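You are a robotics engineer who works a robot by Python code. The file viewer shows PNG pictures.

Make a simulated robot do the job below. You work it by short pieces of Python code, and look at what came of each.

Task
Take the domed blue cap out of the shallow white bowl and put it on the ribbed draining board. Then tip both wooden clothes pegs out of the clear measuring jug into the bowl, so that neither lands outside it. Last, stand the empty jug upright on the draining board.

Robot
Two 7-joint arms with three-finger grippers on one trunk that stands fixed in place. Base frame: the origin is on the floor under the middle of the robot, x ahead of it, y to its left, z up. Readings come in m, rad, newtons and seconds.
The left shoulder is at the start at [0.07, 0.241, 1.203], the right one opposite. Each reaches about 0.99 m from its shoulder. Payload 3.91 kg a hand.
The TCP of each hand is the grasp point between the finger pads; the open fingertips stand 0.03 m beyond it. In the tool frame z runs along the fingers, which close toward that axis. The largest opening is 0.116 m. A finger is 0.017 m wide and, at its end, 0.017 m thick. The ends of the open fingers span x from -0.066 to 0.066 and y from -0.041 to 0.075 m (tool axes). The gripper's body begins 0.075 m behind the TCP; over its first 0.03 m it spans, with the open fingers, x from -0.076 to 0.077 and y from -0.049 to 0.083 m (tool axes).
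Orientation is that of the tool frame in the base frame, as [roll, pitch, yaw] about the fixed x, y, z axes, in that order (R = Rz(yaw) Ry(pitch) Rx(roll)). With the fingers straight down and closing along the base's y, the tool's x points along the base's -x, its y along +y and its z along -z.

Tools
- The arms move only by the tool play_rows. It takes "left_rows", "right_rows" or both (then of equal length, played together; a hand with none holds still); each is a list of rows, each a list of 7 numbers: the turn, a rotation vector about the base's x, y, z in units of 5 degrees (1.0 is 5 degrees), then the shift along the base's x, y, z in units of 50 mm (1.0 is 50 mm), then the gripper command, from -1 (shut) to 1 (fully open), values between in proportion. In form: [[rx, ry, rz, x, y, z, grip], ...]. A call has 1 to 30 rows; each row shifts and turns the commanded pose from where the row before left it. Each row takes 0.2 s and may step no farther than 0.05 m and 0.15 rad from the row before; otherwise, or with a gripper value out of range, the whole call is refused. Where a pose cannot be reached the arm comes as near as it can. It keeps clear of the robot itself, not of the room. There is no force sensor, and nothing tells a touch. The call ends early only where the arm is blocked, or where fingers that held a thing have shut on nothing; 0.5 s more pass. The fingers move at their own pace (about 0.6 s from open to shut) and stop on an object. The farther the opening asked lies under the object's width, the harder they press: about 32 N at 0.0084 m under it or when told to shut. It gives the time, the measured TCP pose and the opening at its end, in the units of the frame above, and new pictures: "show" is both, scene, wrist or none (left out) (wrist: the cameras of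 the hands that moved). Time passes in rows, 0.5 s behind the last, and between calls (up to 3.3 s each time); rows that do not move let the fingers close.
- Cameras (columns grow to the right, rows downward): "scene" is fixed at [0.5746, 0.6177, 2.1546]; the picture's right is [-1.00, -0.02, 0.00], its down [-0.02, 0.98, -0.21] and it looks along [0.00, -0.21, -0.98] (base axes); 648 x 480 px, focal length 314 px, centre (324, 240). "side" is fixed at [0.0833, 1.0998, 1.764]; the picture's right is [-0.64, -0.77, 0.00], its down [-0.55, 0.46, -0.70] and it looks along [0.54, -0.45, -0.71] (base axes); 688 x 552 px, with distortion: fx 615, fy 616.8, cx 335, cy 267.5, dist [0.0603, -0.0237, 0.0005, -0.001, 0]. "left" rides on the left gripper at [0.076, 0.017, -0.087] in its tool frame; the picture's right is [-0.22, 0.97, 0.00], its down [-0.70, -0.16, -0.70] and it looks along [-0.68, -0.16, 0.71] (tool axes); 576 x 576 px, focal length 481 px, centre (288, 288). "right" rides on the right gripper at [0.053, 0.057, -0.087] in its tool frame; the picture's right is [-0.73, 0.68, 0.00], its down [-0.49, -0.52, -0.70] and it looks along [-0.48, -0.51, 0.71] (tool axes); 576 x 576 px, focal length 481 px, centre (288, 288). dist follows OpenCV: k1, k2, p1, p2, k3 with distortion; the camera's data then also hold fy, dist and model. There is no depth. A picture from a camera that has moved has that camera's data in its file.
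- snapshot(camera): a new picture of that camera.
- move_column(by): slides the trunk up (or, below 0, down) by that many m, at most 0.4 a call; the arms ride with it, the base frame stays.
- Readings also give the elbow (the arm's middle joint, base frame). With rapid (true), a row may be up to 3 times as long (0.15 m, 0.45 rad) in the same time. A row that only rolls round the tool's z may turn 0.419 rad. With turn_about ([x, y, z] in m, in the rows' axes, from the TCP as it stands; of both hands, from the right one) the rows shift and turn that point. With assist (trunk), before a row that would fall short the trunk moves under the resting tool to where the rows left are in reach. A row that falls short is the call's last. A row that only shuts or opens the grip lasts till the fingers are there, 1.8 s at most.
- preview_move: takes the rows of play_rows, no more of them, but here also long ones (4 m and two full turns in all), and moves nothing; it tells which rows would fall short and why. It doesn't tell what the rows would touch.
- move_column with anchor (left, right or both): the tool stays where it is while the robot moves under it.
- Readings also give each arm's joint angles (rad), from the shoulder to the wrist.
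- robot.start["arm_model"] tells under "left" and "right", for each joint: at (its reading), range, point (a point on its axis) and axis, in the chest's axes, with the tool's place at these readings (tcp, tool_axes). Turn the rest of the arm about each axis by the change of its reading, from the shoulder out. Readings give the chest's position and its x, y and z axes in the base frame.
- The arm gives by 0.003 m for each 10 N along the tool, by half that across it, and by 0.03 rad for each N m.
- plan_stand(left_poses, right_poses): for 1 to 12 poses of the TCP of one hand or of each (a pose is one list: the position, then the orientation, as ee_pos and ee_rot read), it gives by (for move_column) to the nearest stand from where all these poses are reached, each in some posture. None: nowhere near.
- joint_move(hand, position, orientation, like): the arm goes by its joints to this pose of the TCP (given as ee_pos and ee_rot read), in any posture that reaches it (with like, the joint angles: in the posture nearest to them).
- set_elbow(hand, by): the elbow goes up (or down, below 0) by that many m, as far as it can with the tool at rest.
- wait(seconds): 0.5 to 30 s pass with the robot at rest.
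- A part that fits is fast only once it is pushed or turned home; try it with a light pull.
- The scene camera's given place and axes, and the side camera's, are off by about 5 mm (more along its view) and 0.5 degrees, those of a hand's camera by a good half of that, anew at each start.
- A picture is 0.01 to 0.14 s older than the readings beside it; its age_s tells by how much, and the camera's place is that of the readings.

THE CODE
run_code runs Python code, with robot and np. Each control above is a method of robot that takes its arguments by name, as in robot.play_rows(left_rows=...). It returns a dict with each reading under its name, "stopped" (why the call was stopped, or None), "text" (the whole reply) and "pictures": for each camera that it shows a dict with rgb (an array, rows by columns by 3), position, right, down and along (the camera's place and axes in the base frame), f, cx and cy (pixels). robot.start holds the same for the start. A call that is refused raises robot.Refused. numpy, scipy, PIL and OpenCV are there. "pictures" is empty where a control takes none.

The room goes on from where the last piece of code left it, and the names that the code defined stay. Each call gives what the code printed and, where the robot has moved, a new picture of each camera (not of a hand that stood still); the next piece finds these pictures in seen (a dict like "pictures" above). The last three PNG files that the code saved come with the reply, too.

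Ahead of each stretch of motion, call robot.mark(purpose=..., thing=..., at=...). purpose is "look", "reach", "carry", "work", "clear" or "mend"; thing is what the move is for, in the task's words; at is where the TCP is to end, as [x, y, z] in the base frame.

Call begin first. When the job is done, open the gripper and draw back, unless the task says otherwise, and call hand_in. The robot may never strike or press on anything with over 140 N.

Request:
begin()

```text
The code runs in /workdir/runs/start0.
time: 0.0
left_ee_pos: [0.4174, 0.5564, 1.2697]
left_ee_rot: [3.141, 0.0, -3.14]
left_grip_width: 0.1159
left_joint angles: [2.909, -0.04, -0.89, 1.702, 0.682, -1.583, -0.456]
left_elbow: [0.1735, 0.2524, 1.5586]
right_ee_pos: [0.4347, 0.0185, 1.3468]
right_ee_rot: [-3.142, -0.003, -3.14]
right_grip_width: 0.1158
right_joint angles: [2.608, 0.326, 1.279, 1.593, 1.843, 2.054, -2.667]
right_elbow: [0.2618, -0.3326, 1.5075]
trunk travel left (down, up): [-0.74, 0.1]
chest position: [0.0033, 0.0015, 1.2021]
chest axes: [[1.0, 0.0004, -0.003], [-0.0004, 1.0, -0.0011], [0.003, 0.0011, 1.0]]
at 0 s; pictures: scene, right, left, side
```

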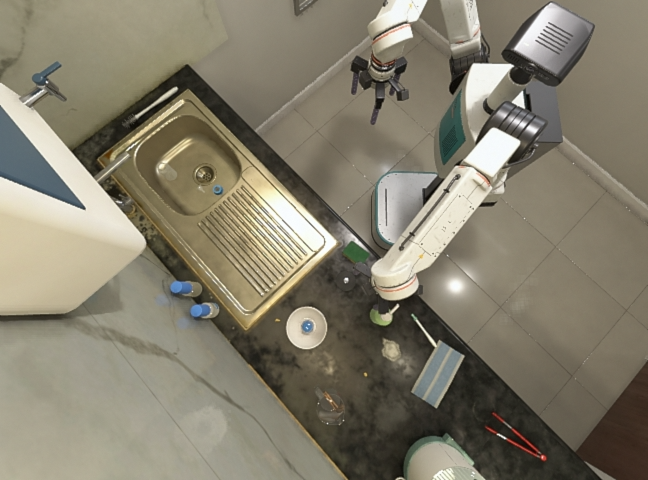

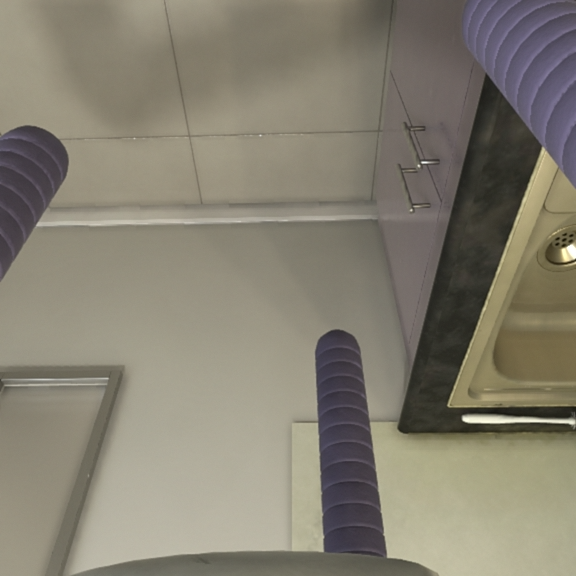

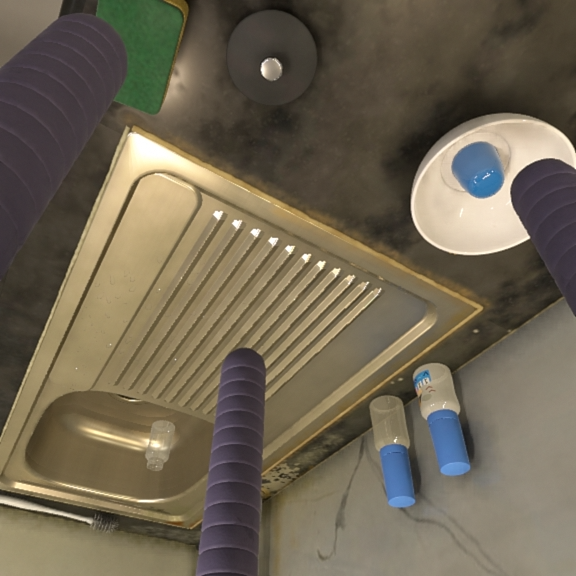

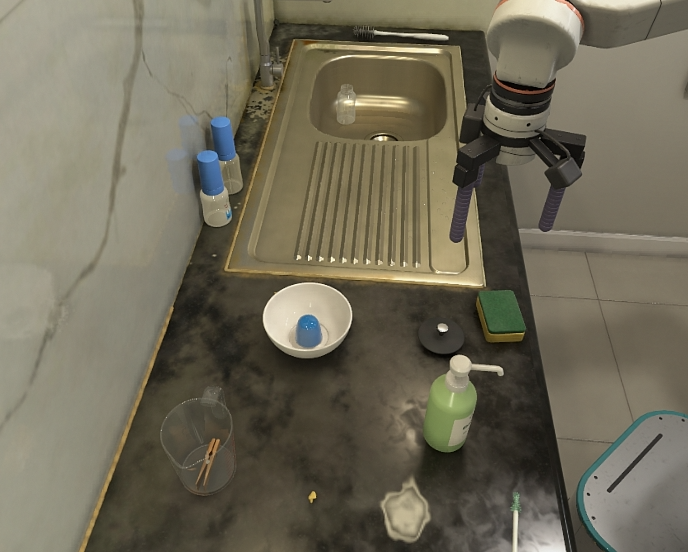

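```python
import numpy as np, cv2, json
from PIL import Image
S=robot.start
print([k for k in S.keys()])
print(S['text'])
print(json.dumps(S['arm_model'],default=lambda o:np.array(o).tolist()))
for k,p in S['pictures'].items():
    print(k,{a:(b if a!='rgb' else b.shape) for a,b in p.items()})
def crop(p,x0,y0,x1,y1,s,name):
    im=Image.fromarray(p['rgb']).crop((x0,y0,x1,y1)).resize(((x1-x0)*s,(y1-y0)*s),Image.BICUBIC)
    im.save(name)
P=S['pictures']
crop(P['side'],140,260,380,520,4,'a.png')
crop(P['scene'],270,290,390,440,7,'b.png')
crop(P['left'],396,90,576,270,5,'c.png')
```

```text
['stopped', 'text', 'time', 'left_ee_pos', 'left_ee_rot', 'left_grip_width', 'left_joint angles', 'left_elbow', 'right_ee_pos', 'right_ee_rot', 'right_grip_width', 'right_joint angles', 'right_elbow', 'trunk travel left (down, up)', 'chest position', 'chest axes', 'pictures', 'arm_model']
time: 0.0
left_ee_pos: [0.4174, 0.5564, 1.2697]
left_ee_rot: [3.141, 0.0, -3.14]
left_grip_width: 0.1159
left_joint angles: [2.909, -0.04, -0.89, 1.702, 0.682, -1.583, -0.456]
left_elbow: [0.1735, 0.2524, 1.5586]
right_ee_pos: [0.4347, 0.0185, 1.3468]
right_ee_rot: [-3.142, -0.003, -3.14]
right_grip_width: 0.1158
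right_joint angles: [2.608, 0.326, 1.279, 1.593, 1.843, 2.054, -2.667]
right_elbow: [0.2618, -0.3326, 1.5075]
trunk travel left (down, up): [-0.74, 0.1]
chest position: [0.0033, 0.0015, 1.2021]
chest axes: [[1.0, 0.0004, -0.003], [-0.0004, 1.0, -0.0011], [0.003, 0.0011, 1.0]]
{"left": {"at": [2.90859, -0.04102, -0.88942, 1.70117, 0.68225, -1.58232, -0.45571], "range": [[-1.15192, 2.96706], [-0.40143, 2.56563], [-2.56563, 2.56563], [0.03491, 2.51327], [-2.86234, 2.86234], [-2.86234, 2.86234], [-3.00197, 3.00197]], "point": [[0.0664, 0.1638, 0.0007], [0.0664, 0.2397, 0.0008], [0.0917, 0.235, 0.1088], [0.1709, 0.2494, 0.3572], [0.2539, 0.348, 0.3586], [0.4092, 0.5535, 0.2956], [0.4095, 0.5536, 0.2406]], "axis": [[0.0, -1.0, -0.0011], [-0.9737, -0.0002, 0.228], [-0.2278, 0.042, -0.9728], [-0.7503, 0.6292, 0.2028], [-0.5857, -0.775, 0.2373], [0.3787, -0.7782, 0.5011], [-0.0053, -0.0015, 1.0]], "slides": [false, false, false, false, false, false, false], "tcp": [0.4104, 0.5538, 0.0707], "tool_axes": [[-1.0, -0.0003, -0.0053], [-0.0003, 1.0, 0.0015], [0.0053, 0.0015, -1.0]]}, "right": {"at": [2.60752, 0.32638, 1.28002, 1.59401, 1.84289, 2.05443, -2.66704], "range": [[-1.15192, 2.96706], [-0.40143, 2.56563], [-2.56563, 2.56563], [0.03491, 2.51327], [-2.86234, 2.86234], [-2.86234, 2.86234], [-3.00197, 3.00197]], "point": [[0.0664, -0.1664, 0.0004], [0.0664, -0.2423, 0.0003], [0.1197, -0.278, 0.091], [0.2571, -0.3318, 0.3064], [0.3218, -0.2274, 0.3457], [0.4256, 0.015, 0.3727], [0.4259, 0.0151, 0.3177]], "axis": [[0.0, -1.0, -0.0011], [0.8623, 0.0005, -0.5065], [0.4797, -0.3215, 0.8164], [-0.7795, 0.271, 0.5648], [0.3916, 0.9145, 0.1017], [-0.3934, 0.771, -0.5008], [0.0046, 0.0015, -1.0]], "slides": [false, false, false, false, false, false, false], "tcp": [0.4267, 0.0154, 0.1477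], "tool_axes": [[-1.0, 0.0, -0.0046], [0.0, 1.0, 0.0015], [0.0046, 0.0015, -1.0]]}}
scene {'position': array([0.5746, 0.6177, 2.1546]), 'right': array([-0.9997, -0.0227,  0.    ]), 'down': array([-0.0222,  0.9784, -0.2055]), 'along': array([ 0.0047, -0.2054, -0.9787]), 'f': 313.8, 'cx': 324.0, 'cy': 240.0, 'age_s': 0.041, 'rgb': (480, 648, 3)}
right {'position': array([0.3821, 0.0759, 1.4332]), 'right': array([ 0.7314,  0.6819, -0.0016]), 'down': array([ 0.4886, -0.5224,  0.6989]), 'along': array([ 0.4758, -0.5119, -0.7152]), 'f': 481.2, 'cx': 288.0, 'cy': 288.0, 'age_s': 0.046, 'rgb': (576, 576, 3)}
left {'position': array([0.3425, 0.5734, 1.3567]), 'right': array([2.234e-01, 9.747e-01, 1.000e-04]), 'down': array([ 0.6965, -0.1597,  0.6997]), 'along': array([ 0.6819, -0.1564, -0.7145]), 'f': 481.2, 'cx': 288.0, 'cy': 288.0, 'age_s': 0.047, 'rgb': (576, 576, 3)}
side {'position': array([0.0833, 1.0998, 1.764 ]), 'right': array([-0.6424, -0.7664,  0.    ]), 'down': array([-0.5471,  0.4585, -0.7003]), 'along': array([ 0.5367, -0.4499, -0.7138]), 'f': 615.0, 'cx': 335.0, 'cy': 267.5, 'fy': 616.8, 'dist': array([ 0.0603, -0.0237,  0.0005, -0.001 ,  0.    ]), 'model': 'radial', 'age_s': 0.018, 'rgb': (552, 688, 3)}
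at 0 s; pictures: a.png, b.png, c.png
```

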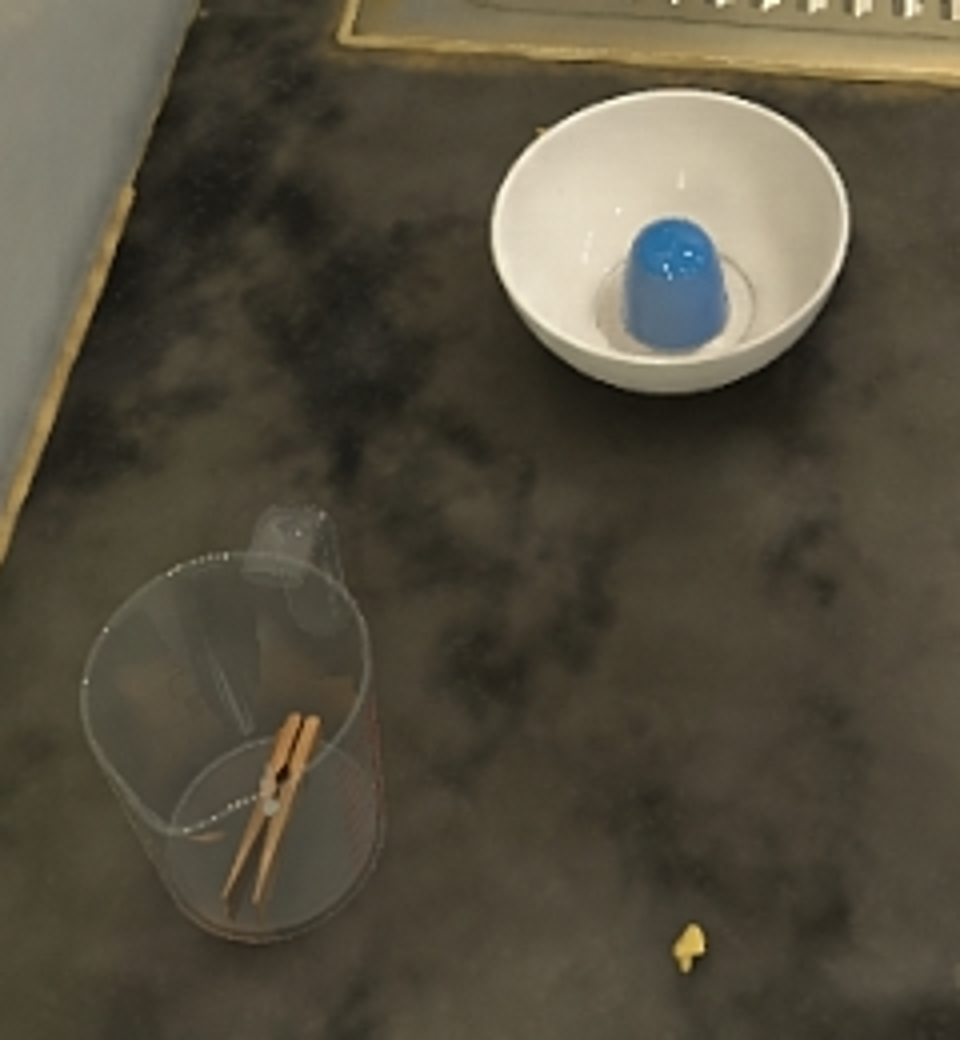

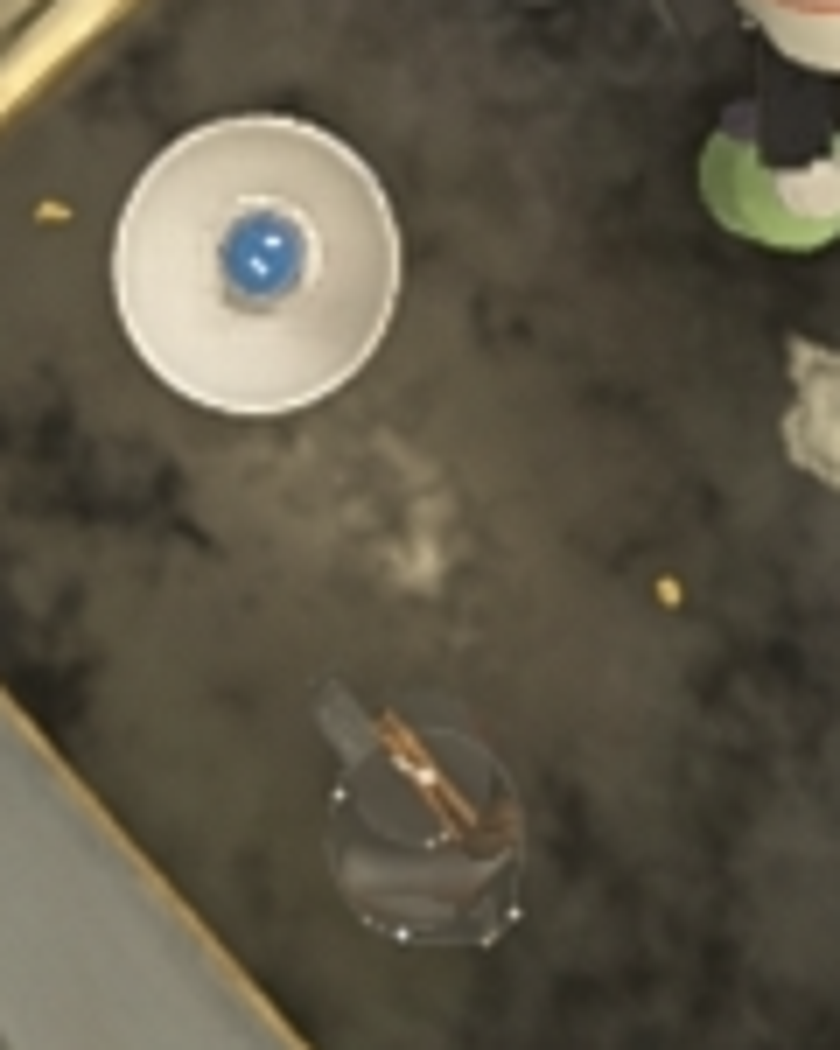

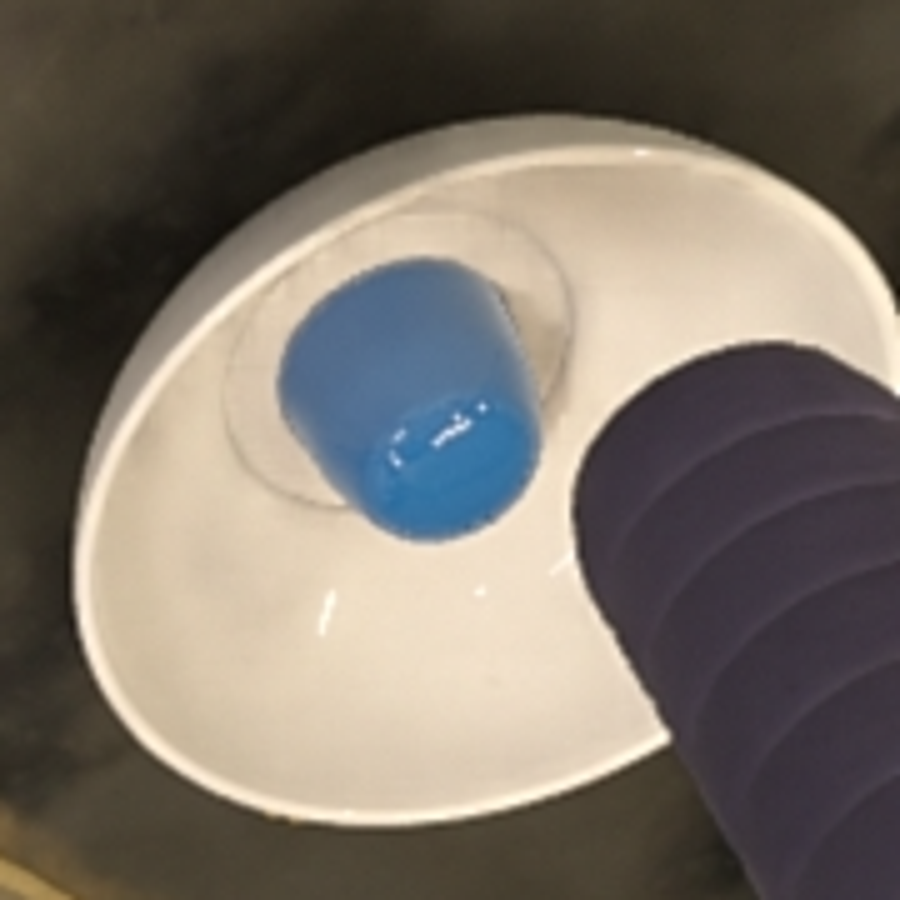

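```python
from scipy.spatial.transform import Rotation as Rot
from scipy.optimize import least_squares
np.set_printoptions(precision=4,suppress=True,linewidth=160)
def Kof(p): return np.array([[p['f'],0,p['cx']],[0,p.get('fy',p['f']),p['cy']],[0,0,1.]])
def Rof(p): return np.array([p['right'],p['down'],p['along']],float)
def ray(p,uv):
    uv=np.array(uv,float).reshape(-1,1,2)
    d=np.array(p['dist'],float) if 'dist' in p else np.zeros(5)
    n=cv2.undistortPoints(uv,Kof(p),d).reshape(-1,2)
    v=np.c_[n,np.ones(len(n))]@Rof(p)
    v/=np.linalg.norm(v,axis=1)[:,None]
    return v if len(v)>1 else v[0]
def proj(p,X):
    X=np.array(X,float).reshape(-1,3)
    c=(X-np.array(p['position']))@Rof(p).T
    d=np.array(p['dist'],float) if 'dist' in p else np.zeros(5)
    uv,_=cv2.projectPoints(c.reshape(-1,1,3),np.zeros(3),np.zeros(3),Kof(p),d)
    uv=uv.reshape(-1,2)
    return uv if len(uv)>1 else uv[0]
def onz(p,uv,z):
    v=ray(p,uv); o=np.array(p['position'])
    if v.ndim==1: return o+v*(z-o[2])/v[2]
    return o+v*((z-o[2])/v[:,2])[:,None]
def tri(obs):
    A=np.zeros((3,3));b=np.zeros(3)
    for p,uv in obs:
        v=ray(p,uv);M=np.eye(3)-np.outer(v,v);A+=M;b+=M@np.array(p['position'])
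    X=np.linalg.solve(A,b)
    return X,[np.round(proj(p,X)-np.array(uv),1).tolist() for p,uv in obs]
sc,sd,lf=P['scene'],P['side'],P['left']
print('sink corner near wall',tri([(sc,(247,330)),(sd,(224,271)),(lf,(484,307))]))
print('sink corner front',tri([(sc,(338,242)),(sd,(485,287)),(lf,(130,126))]))
print('lid knob',tri([(sc,(346,280)),(sd,(442,328)),(lf,(271,69))]))
print('cap top',tri([(sc,(307.5,326.5)),(sd,(308,321)),(lf,(487,185))]))
print('crumb',tri([(sc,(365.5,374.5)),(sd,(312,496))]))
crop(P['side'],150,375,250,505,8,'a.png')
crop(P['side'],210,120,530,320,3,'b.png')
crop(P['scene'],150,160,390,350,4,'c.png')
```

```text
sink corner near wall (array([0.8691, 0.7232, 0.9001]), [[-0.1, 2.1], [0.7, -2.2], [-4.4, -2.0]])
sink corner front (array([0.5224, 0.3601, 0.8861]), [[0.1, 0.4], [-3.0, -1.2], [-6.0, -4.0]])
lid knob (array([0.49  , 0.5191, 0.9183]), [[0.2, 0.7], [-2.4, -1.4], [-5.8, -3.6]])
cap top (array([0.6333, 0.7003, 0.9483]), [[0.2, 1.8], [-0.5, -2.6], [-6.0, -2.9]])
crumb (array([0.4107, 0.8696, 0.88  ]), [[0.0, -0.1], [-0.2, -0.0]])
at 0 s; pictures: a.png, b.png, c.png
```

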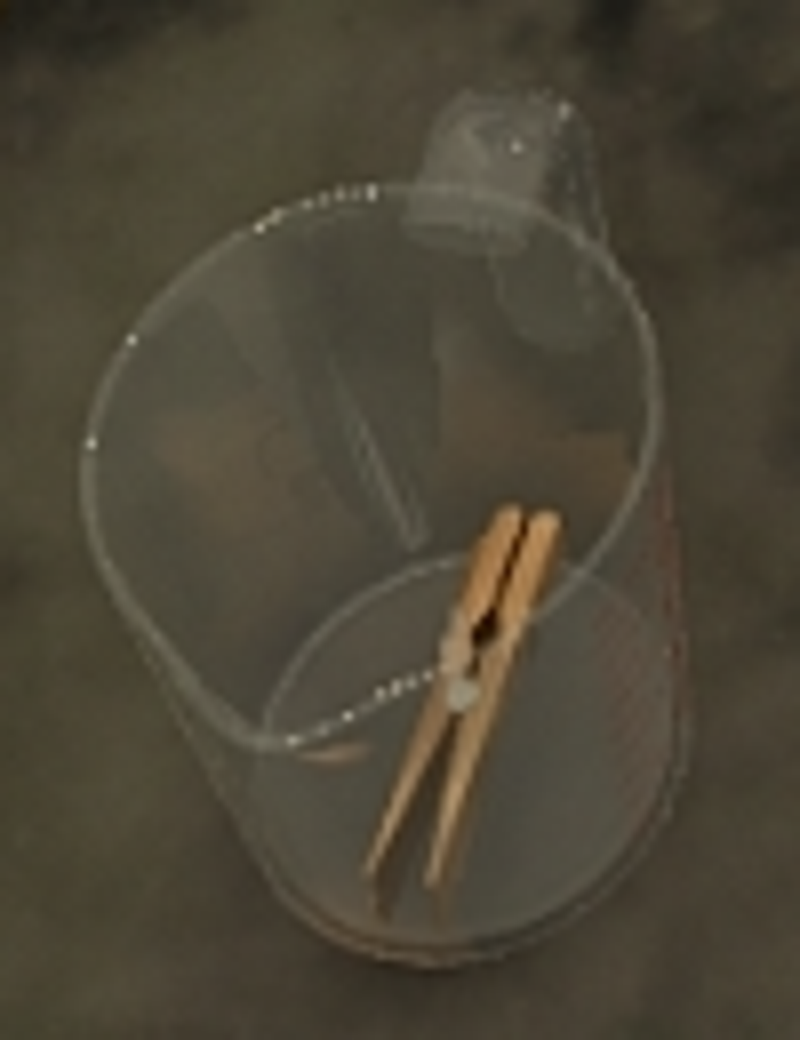

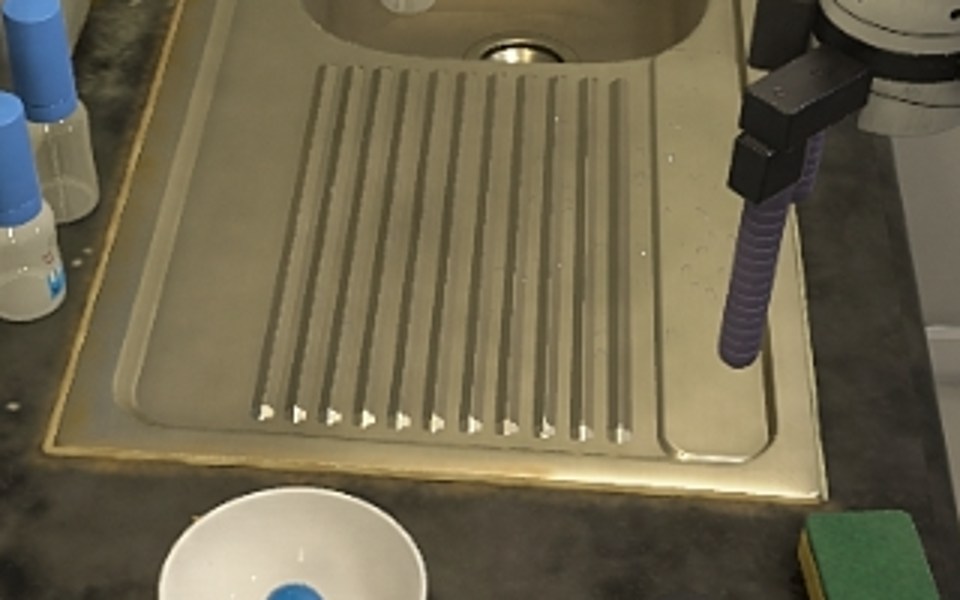

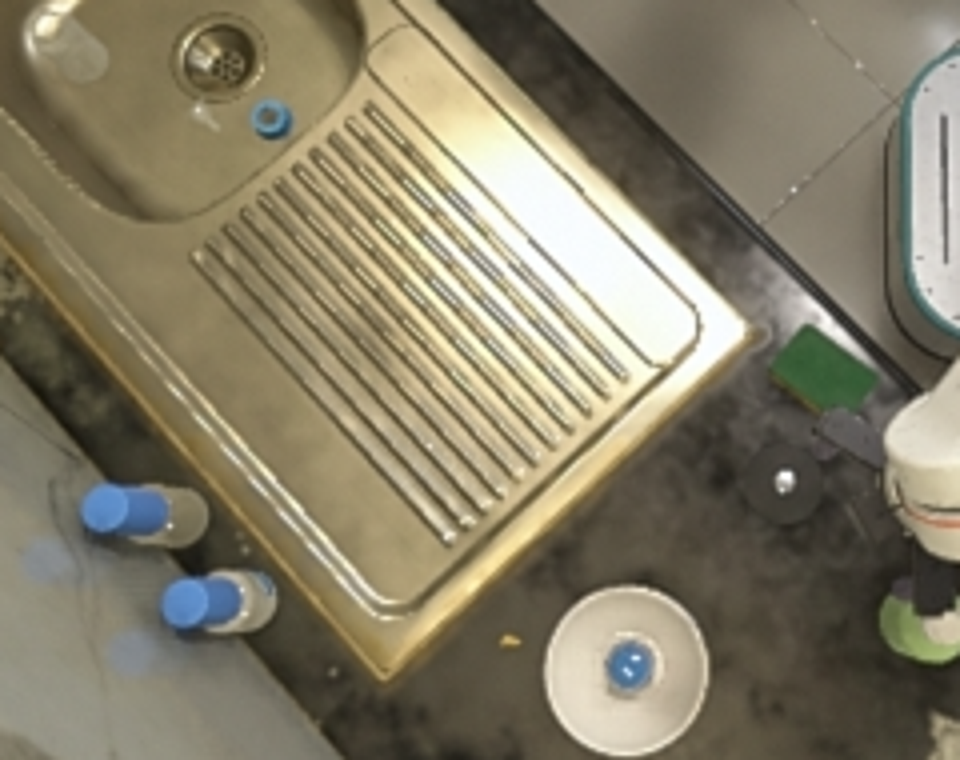

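```python
from PIL import ImageDraw
def tiles(items,name,r=16,s=10,cols=4,gain=1.0):
    n=len(items);rows=(n+cols-1)//cols
    W=2*r*s
    out=Image.new('RGB',(cols*W,rows*W))
    for i,(p,uv) in enumerate(items):
        M=np.array([[1/s,0,uv[0]-r+0.5/s-0.5],[0,1/s,uv[1]-r+0.5/s-0.5]])
        a=cv2.warpAffine(p['rgb'],M,(W,W),flags=cv2.INTER_CUBIC|cv2.WARP_INVERSE_MAP)
        a=np.clip(a.astype(float)*gain,0,255).astype(np.uint8)
        im=Image.fromarray(a);d=ImageDraw.Draw(im)
        c=W//2
        d.line([(c-14,c),(c-4,c)],fill='red');d.line([(c+4,c),(c+14,c)],fill='red');d.line([(c,c-14),(c,c-4)],fill='red');d.line([(c,c+4),(c,c+14)],fill='red')
        d.text((3,3),f"{i}: {uv[0]:.1f},{uv[1]:.1f}",fill='cyan')
        d.rectangle([0,0,W-1,W-1],outline='white')
        out.paste(im,((i%cols)*W,(i//cols)*W))
    out.save(name)
L={'c1':[(247,330),(224,271),(484,307)],'c2':[(338,242),(485,287),(130,126)],'knob':[(346.3,280.3),(442,328),(271,69)],
   'b1':[(196,311),(207,156),(455,468)],'b2':[(176,287),(220,121),(402,502)],'cap':[(307.5,326.5),(308,321),(487,185)],
   'c3':[(189,91),(460,46),(0,487)],'ribA':[(262,296),(298,257),(380,291)],'ribB':[(306,255),(417,265),(219,214)]}
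ks=list(L)
for j in range(3):
    tiles([(c,uv) for k in ks[3*j:3*j+3] for c,uv in zip((sc,sd,lf),L[k])],'abc'[j]+'.png',cols=3)
```

```text
at 0 s; pictures: a.png, b.png, c.png
```

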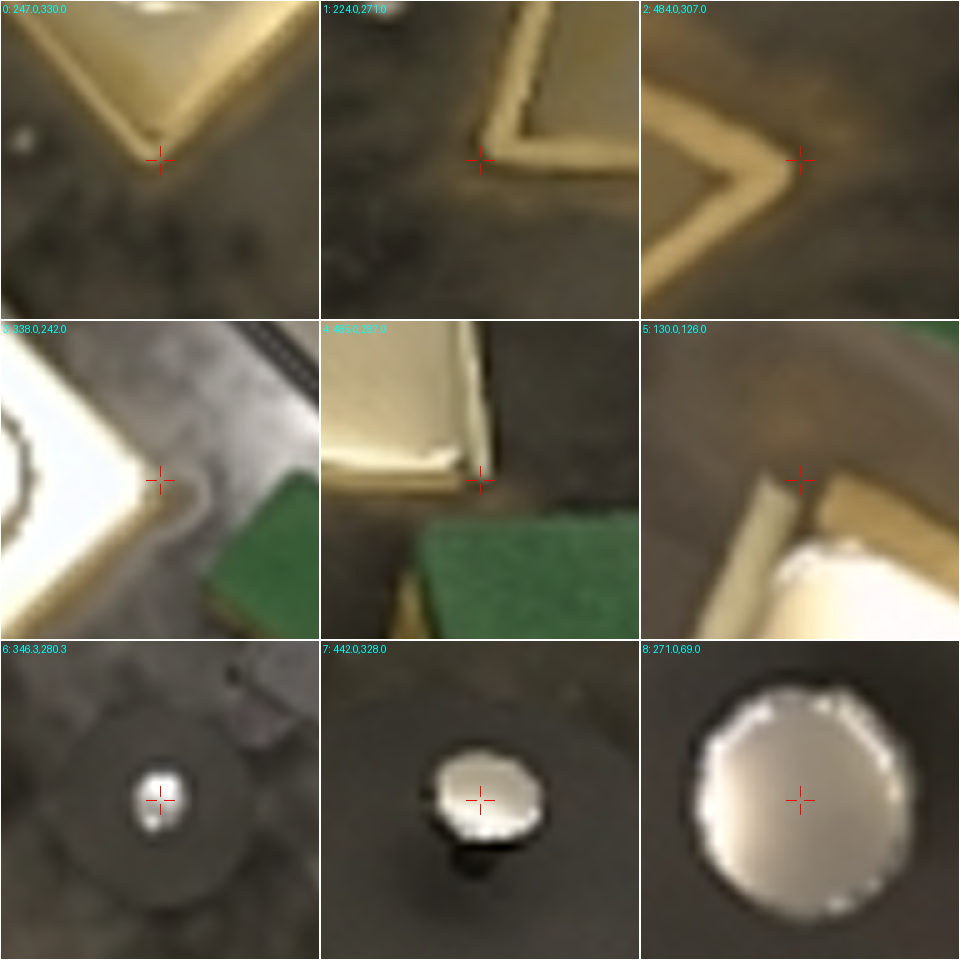

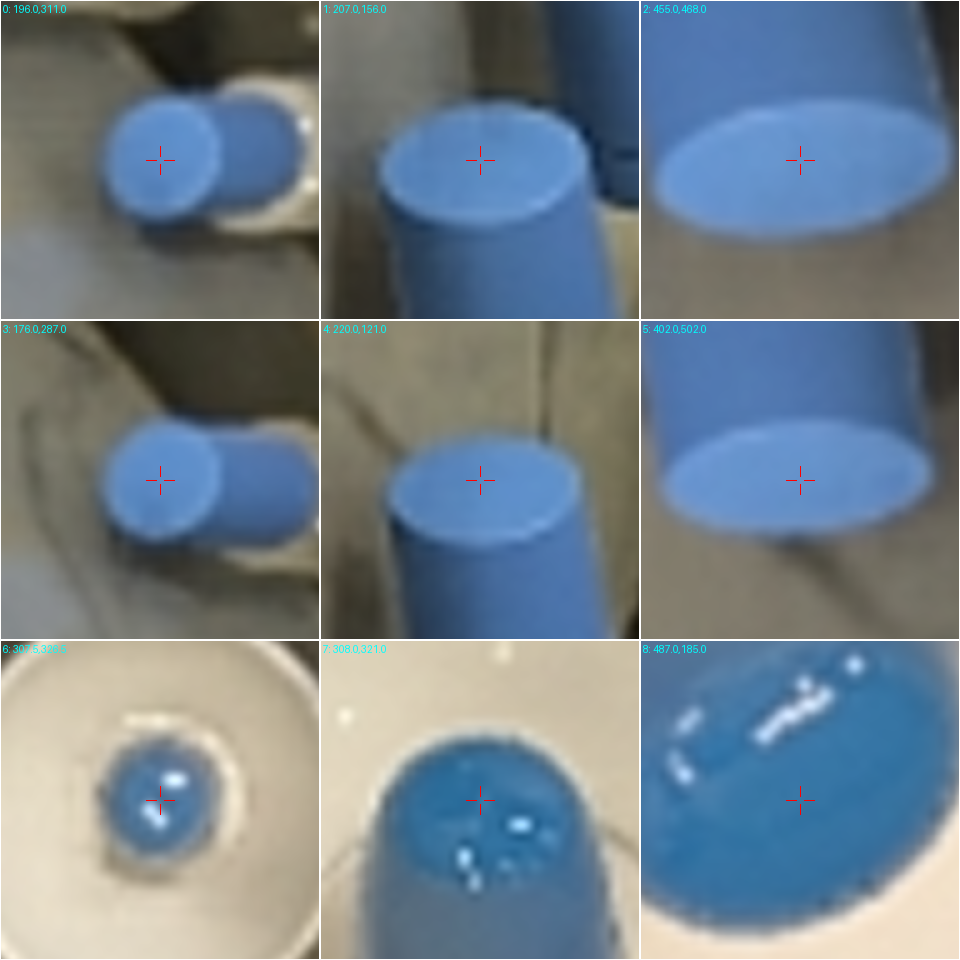

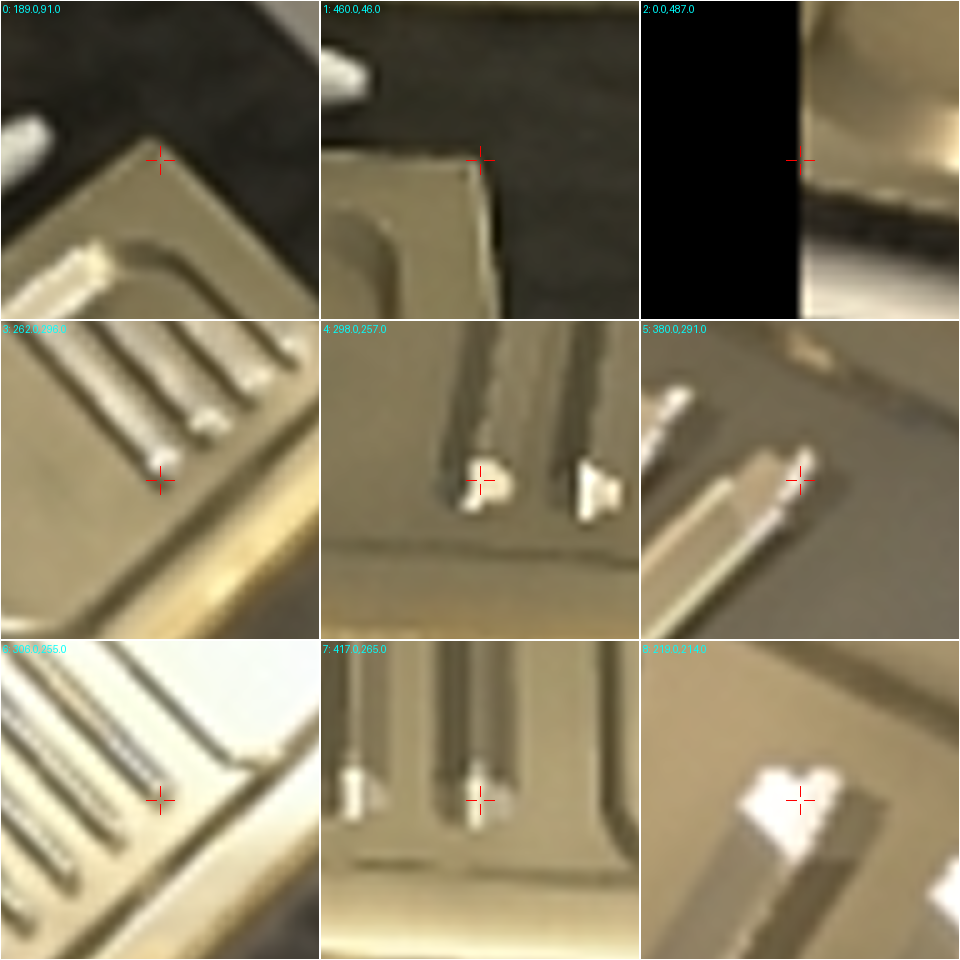

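```python
rt=P['right']
def pose(r,h='left'):
    return np.array(r[h+'_ee_pos']),Rot.from_euler('xyz',r[h+'_ee_rot']).as_matrix()
def fingers(r,h='left',z=0.03):
    p,R=pose(r,h);rad=r[h+'_grip_width']/2+0.0085
    return np.array([p+R@np.array([rad*np.cos(a),rad*np.sin(a),z]) for a in np.radians([90,210,330])])
print(proj(sd,fingers(S,z=0.0215)),proj(sc,fingers(S,'right',z=0.0215)),proj(lf,fingers(S,z=0.0215)),proj(rt,fingers(S,'right',z=0.0215)))
tiles([(sc,(177,88.5)),(sd,(448,38)),(rt,(463,418)),(sc,(205.5,175.5)),(rt,(447,406)),(rt,(563,245)),(sc,(365.5,374.5)),(sd,(312,496)),(sc,(188,64)),(sd,(484,31)),(rt,(401,432)),(sd,(292,40))],'a.png',cols=4,r=12)
tiles([(sd,u) for u in proj(sd,fingers(S,z=0.0215))]+[(sc,u) for u in proj(sc,fingers(S,'right',z=0.0215))],'b.png',cols=3)
tiles([(lf,u) for u in proj(lf,fingers(S,z=0.0215))]+[(rt,u) for u in proj(rt,fingers(S,'right',z=0.0215))],'c.png',cols=3,r=54,s=3)
```

```text
[[457.07   234.8921]
 [475.0887 180.7766]
 [545.6543 223.939 ]] [[375.8652 121.4341]
 [356.2487  91.2006]
 [394.6414  91.836 ]] [[546.6459 161.7045]
 [235.2522 354.7039]
 [ 64.6311  12.09  ]] [[508.4609  19.0737]
 [339.8965 357.7879]
 [ 28.7683 167.5231]]
at 0 s; pictures: a.png, b.png, c.png
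```

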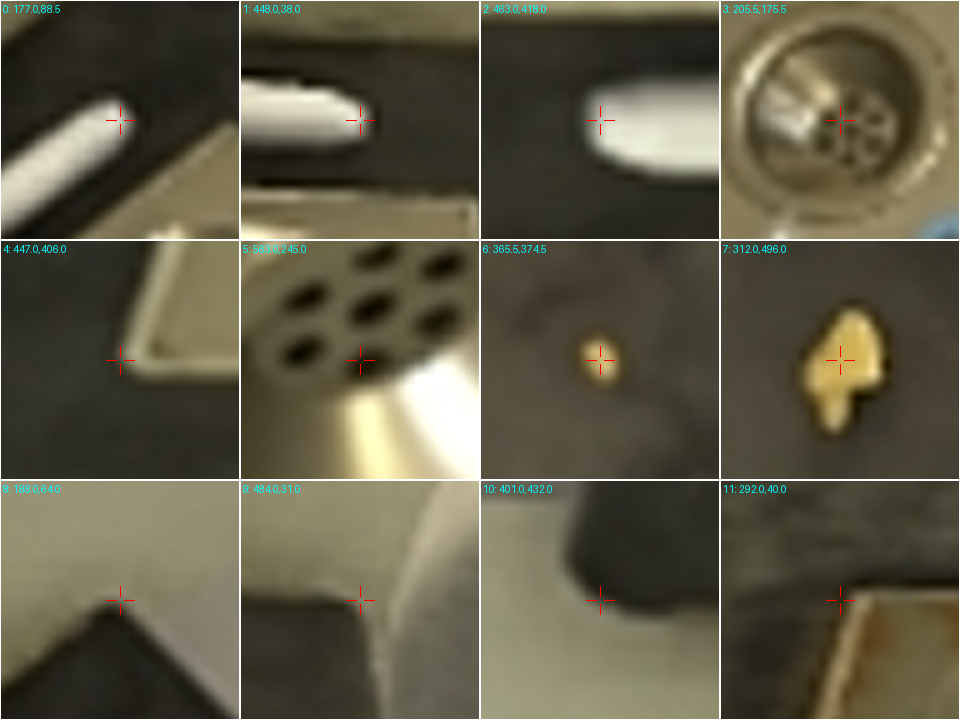

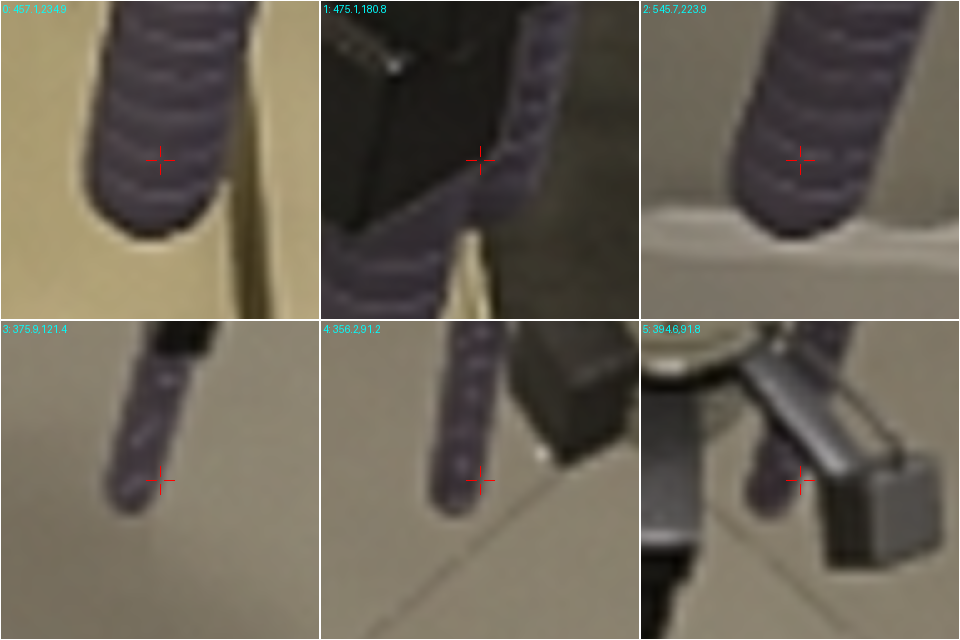

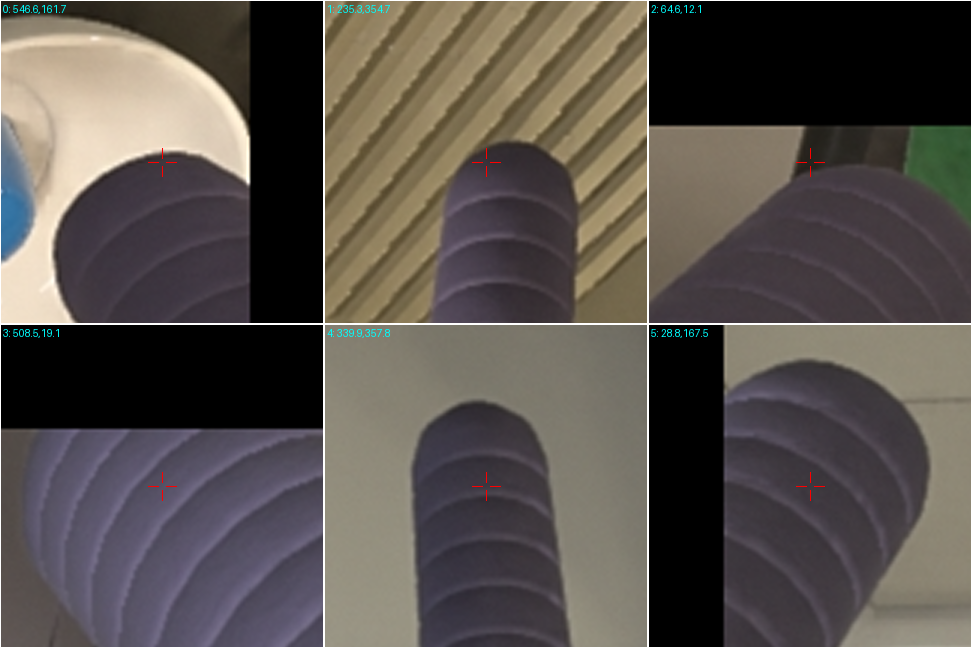

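```python
def finger_edges(p):
    a=cv2.GaussianBlur(p['rgb'],(0,0),1.0).astype(int)
    m=((a[...,2]-a[...,1]>5)&(a[...,0]-a[...,1]>-2)&(a[...,1]<125)).astype(np.uint8)
    m=cv2.morphologyEx(m,cv2.MORPH_OPEN,np.ones((5,5),np.uint8))
    cs,_=cv2.findContours(m,cv2.RETR_EXTERNAL,cv2.CHAIN_APPROX_NONE)
    pts=np.vstack([c[:,0,:] for c in cs if cv2.contourArea(c)>2500])+0.5
    k=(pts.min(1)>3)&(pts.max(1)<572)
    return pts[k][::6]
E=finger_edges(lf)
im=Image.fromarray(lf['rgb']).resize((1152,1152));d=ImageDraw.Draw(im)
for u in E: d.ellipse([2*u[0]-2,2*u[1]-2,2*u[0]+2,2*u[1]+2],fill='red')
im.save('a.png')
def adj(p,x):
    q=dict(p);R=Rof(p)
    q['position']=np.array(p['position'])+x[:3]@R
    R2=Rot.from_rotvec(x[3:6]).as_matrix()@R
    q['right'],q['down'],q['along']=R2
    return q
def capsule_res(p,E,r,h,zt,rad):
    pp,R=pose(r,h);v=ray(p,E);o=p['position']
    out=[]
    for A in fingers(r,h,z=zt):
        ts=np.linspace(0,0.1,201)
        Q=A[None]-ts[:,None]*R[:,2][None]-o
        dist=np.linalg.norm(np.cross(v[:,None,:],Q[None]),axis=2).min(1)
        out.append(dist)
    return np.min(out,0)-rad
OBS={'c1':{'scene':(246.3,329.6),'side':(225.8,270.2),'left':(480.7,308.3)},
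 'c2':{'scene':(337.6,242.3),'side':(484.8,287.2),'left':(129.0,126.3)},
 'knob':{'scene':(346.2,280.2),'side':(442.8,327.7),'left':(271.4,69.5)},
 'b1':{'scene':(196.3,310.8),'side':(207.4,156.3),'left':(455.2,468.9)},
 'b2':{'scene':(176.3,287.0),'side':(220.5,121.9),'left':(401.8,501.7)},
 'c3':{'scene':(188.0,89.0),'side':(459.6,45.9),'right':(448.2,406.9)},
 'ribA':{'scene':(262.3,294.3),'side':(298.2,257.2),'left':(378.7,291.5)},
 'ribB':{'scene':(305.8,254.4),'side':(416.6,264.5),'left':(219.6,214.8)},
 'brush':{'scene':(177.3,87.7),'side':(448.6,38.2),'right':(462,418.3)},
 'drain':{'scene':(207,176.5),'right':(564.3,239.8)},
 'crumb':{'scene':(365.6,374.6),'side':(312.5,496.3)}}
KNOWN=[('side',fingers(S,z=0.0215)[0],(456.3,236.2)),('side',fingers(S,z=0.0215)[2],(545.2,225.2))]+[('scene',X,u) for X,u in zip(fingers(S,'right',z=0.0215),[(372.7,122.4),(353.5,92.5),(391.4,93.3)])]
names=['scene','side','left','right']
X0=np.array([tri([(P[c],u) for c,u in o.items()])[0] for o in OBS.values()])
def res(x):
    C={n:adj(P[n],x[6*i:6*i+6]) for i,n in enumerate(names)}
    X=x[26:].reshape(-1,3);r=[]
    for Xi,o in zip(X,OBS.values()):
        for c,u in o.items(): r+=list((proj(C[c],Xi)-u)/(0.5 if c in('scene','side') else 0.8))
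    for c,Xi,u in KNOWN: r+=list((proj(C[c],Xi)-u)/1.0)
    for i,n in enumerate(names):
        s=1 if i<2 else 0.6
        r+=list(x[6*i:6*i+3]/(np.array([.005,.005,.008])*s))+list(x[6*i+3:6*i+6]/(0.0087*s))
    r+=list(capsule_res(C['left'],E,S,'left',x[24],x[25])/0.001)
    r+=[(x[24]-0.0215)/0.001,(x[25]-0.0085)/0.0005,(X[0,2]-X[1,2])/0.001,(X[0,2]-X[5,2])/0.001]
    return np.array(r)
sol=least_squares(res,np.r_[np.zeros(24),0.0215,0.0085,X0.ravel()],loss='soft_l1',x_scale=0.005)
x=sol.x;print(x[:24].reshape(4,6),x[24:26],sol.cost)
for k,Xi in zip(OBS,x[26:].reshape(-1,3)): print(k,Xi)
print(np.round(res(x)[:72],1))
CAL={n:x[6*i:6*i+6].copy() for i,n in enumerate(names)}
```

```text
[[ 0.0019 -0.0002 -0.0131  0.0028 -0.006   0.0015]
 [ 0.002  -0.0012  0.0036 -0.0009  0.0011  0.0002]
 [ 0.0028 -0.0053 -0.0061 -0.0004  0.0135  0.0008]
 [-0.0003 -0.0001 -0.0008 -0.      0.0004  0.0001]] [0.0215 0.0048] 42.6345089411933
c1 [0.8674 0.7202 0.8986]
c2 [0.5135 0.366  0.8984]
knob [0.4806 0.524  0.9328]
b1 [1.0044 0.6493 1.0592]
b2 [1.0784 0.5708 1.0679]
c3 [ 1.209  -0.3322  0.8986]
ribA [0.8118 0.5856 0.8912]
ribB [0.6438 0.4163 0.8898]
brush [ 1.2542 -0.3313  0.9067]
drain [1.1535 0.0139 0.7163]
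crumb [0.4018 0.873  0.9069]
[-1.2 -0.3  0.1  0.   0.2 -0.6  0.5  0.2 -0.1 -0.7  0.1 -0.2 -0.1  0.5 -0.6 -0.5 -0.4 -0.5 -0.1 -0.2  0.   0.2  0.1  0.2  0.  -0.  -0.   0.2 -0.1  0.2 -0.1
  0.1  0.1  0.1 -0.   0.2  0.4  1.  -0.3 -0.  -0.7  0.1  0.3 -0.7  0.2  0.5  0.3  0.6 -0.1  0.2  0.1 -0.1 -0.1  0.  -0.1 -0.3  0.  -0.2  0.2 -0.2 -0.1 -0.
  0.4  0.1  0.6  0.1  0.1 -0.   0.1 -0.1 -0.  -0.1]
at 0 s; pictures: a.png
```

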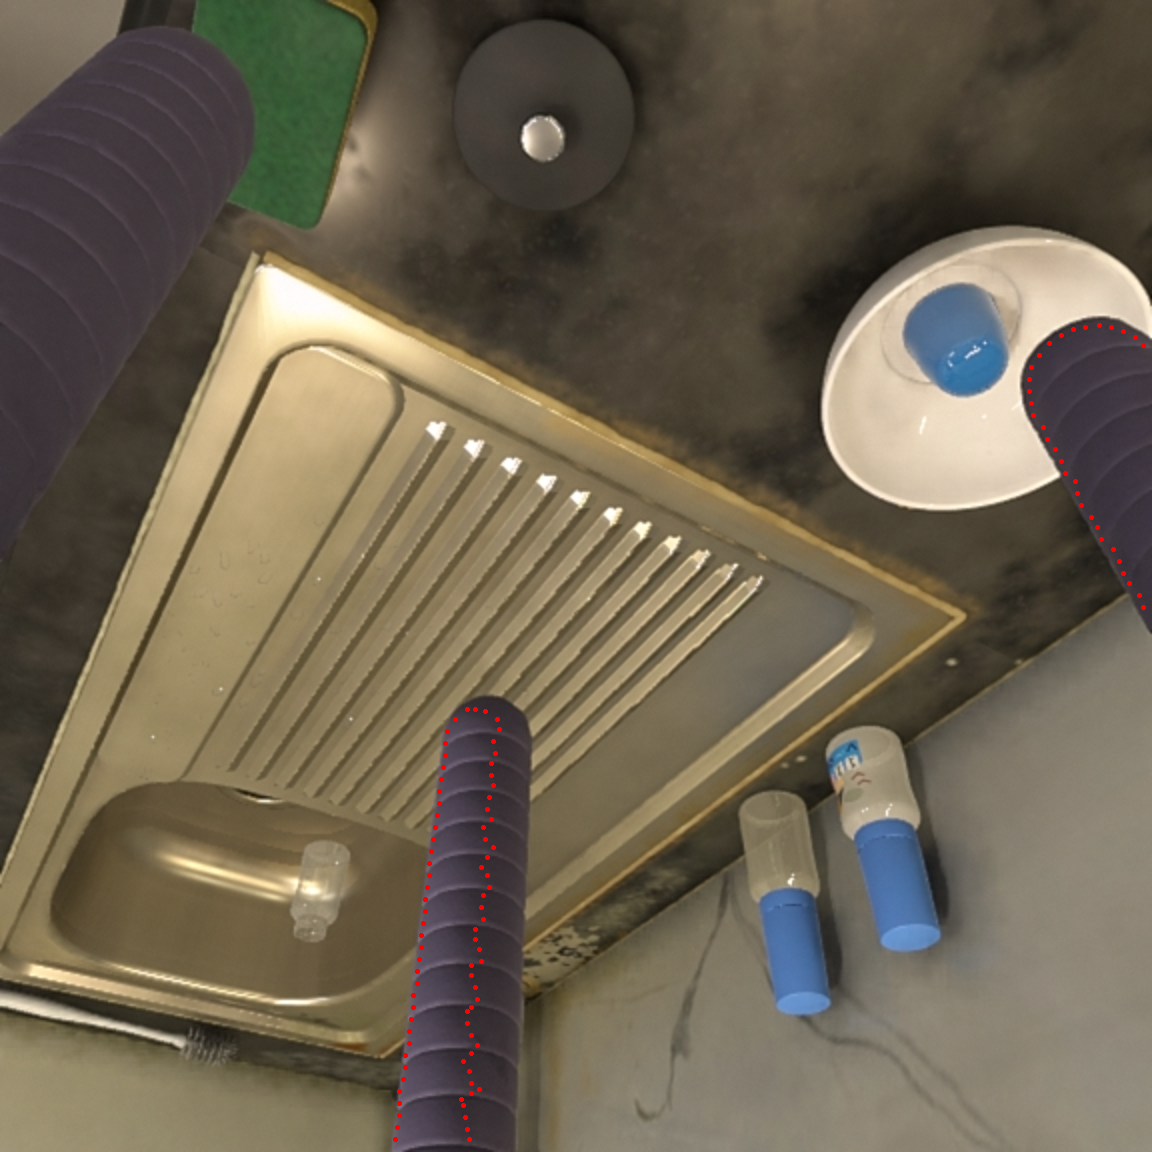

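```python
def finger_edges(p,th=-0.05):
    a=cv2.GaussianBlur(p['rgb'].astype(np.float32),(0,0),0.8)
    m=(((a[...,2]-a[...,1])/(a[...,1]+1)>th)&(a[...,0]-a[...,1]>3)&(a[...,1]<100)).astype(np.uint8)
    m=cv2.morphologyEx(m,cv2.MORPH_OPEN,np.ones((5,5),np.uint8))
    cs,_=cv2.findContours(m,cv2.RETR_EXTERNAL,cv2.CHAIN_APPROX_NONE)
    pts=np.vstack([c[:,0,:] for c in cs if cv2.contourArea(c)>2500])+0.5
    k=(pts.min(1)>3)&(pts.max(1)<572)
    return pts[k][::10]
E=np.array([(0,135),(60,88),(112,42),(160,26),(200,35),(240,72),(254,120),(247,170),(228,203),(170,300),(100,410),
(393,1130),(410,980),(430,830),(445,725),(462,703),(490,695),(518,706),(531,740),(528,850),(523,1000),(518,1130),
(1150,630),(1100,540),(1060,470),(1028,412),(1022,380),(1035,345),(1065,324),(1100,317),(1130,326),(1150,340)])/2
im=Image.fromarray(lf['rgb']).resize((1152,1152));d=ImageDraw.Draw(im)
for u in E: d.ellipse([2*u[0]-2,2*u[1]-2,2*u[0]+2,2*u[1]+2],fill='red')
im.save('a.png')
sol=least_squares(res,np.r_[np.zeros(24),0.0215,0.0085,X0.ravel()],loss='soft_l1',x_scale=0.005)
x=sol.x;print(x[:24].reshape(4,6),x[24:26],sol.cost)
for k,Xi in zip(OBS,x[26:].reshape(-1,3)): print(k,Xi)
print(np.round(res(x),1))
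CAL={n:x[6*i:6*i+6].copy() for i,n in enumerate(names)}
```

```text
[[ 0.002   0.     -0.0128  0.0026 -0.0065  0.0029]
 [ 0.0016 -0.0014  0.003   0.      0.0004  0.0023]
 [-0.0016 -0.0063 -0.0055 -0.001   0.0065  0.0008]
 [-0.0002 -0.0002 -0.0009 -0.0005  0.0001  0.0004]] [0.0214 0.0084] 8.141194698537046
c1 [0.8658 0.7208 0.8983]
c2 [0.5128 0.3657 0.8981]
knob [0.48   0.5228 0.9314]
b1 [1.0035 0.65   1.0584]
b2 [1.0776 0.5716 1.0669]
c3 [ 1.2087 -0.3314  0.8983]
ribA [0.8107 0.586  0.8906]
ribB [0.6429 0.4163 0.8893]
brush [ 1.2541 -0.3305  0.9062]
drain [1.1527 0.0148 0.7164]
crumb [0.4005 0.8729 0.9064]
[-1.  -0.1  0.1 -0.   0.1 -0.6  0.5  0.2 -0.1 -0.6  0.  -0.2 -0.3  0.  -0.2 -0.3 -0.1 -0.4 -0.1 -0.1  0.1  0.1  0.1  0.1  0.   0.1 -0.   0.1 -0.1  0.1 -0.
  0.1  0.   0.1 -0.   0.2  0.5  1.  -0.3  0.  -0.8  0.2  0.4 -0.7  0.2  0.7  0.3  0.8 -0.1  0.2  0.  -0.1 -0.1 -0.  -0.1 -0.3  0.1 -0.2  0.1 -0.1 -0.1 -0.
  0.2 -0.1  0.3  0.1  0.1 -0.   0.1 -0.1  0.  -0.1  0.4  0.  -1.6  0.3 -0.7  0.3  0.3 -0.3  0.4  0.   0.   0.3 -0.5 -2.1 -1.2 -0.2  1.2  0.1 -0.1 -0.1 -0.2
 -0.1  0.   0.1  0.1 -0.1 -0.  -0.1 -0.  -0.1 -0.5  0.   0.2  0.4  0.3  0.   0.4  0.2  0.2  0.1 -0.  -0.  -0.4 -0.1  0.2  0.3 -0.2 -0.3 -0.3 -0.4 -0.2  0.3
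  0.1  0.  -0.3 -0.3 -0.1 -0.1  0.2  0. ]
at 0 s; pictures: a.png
```

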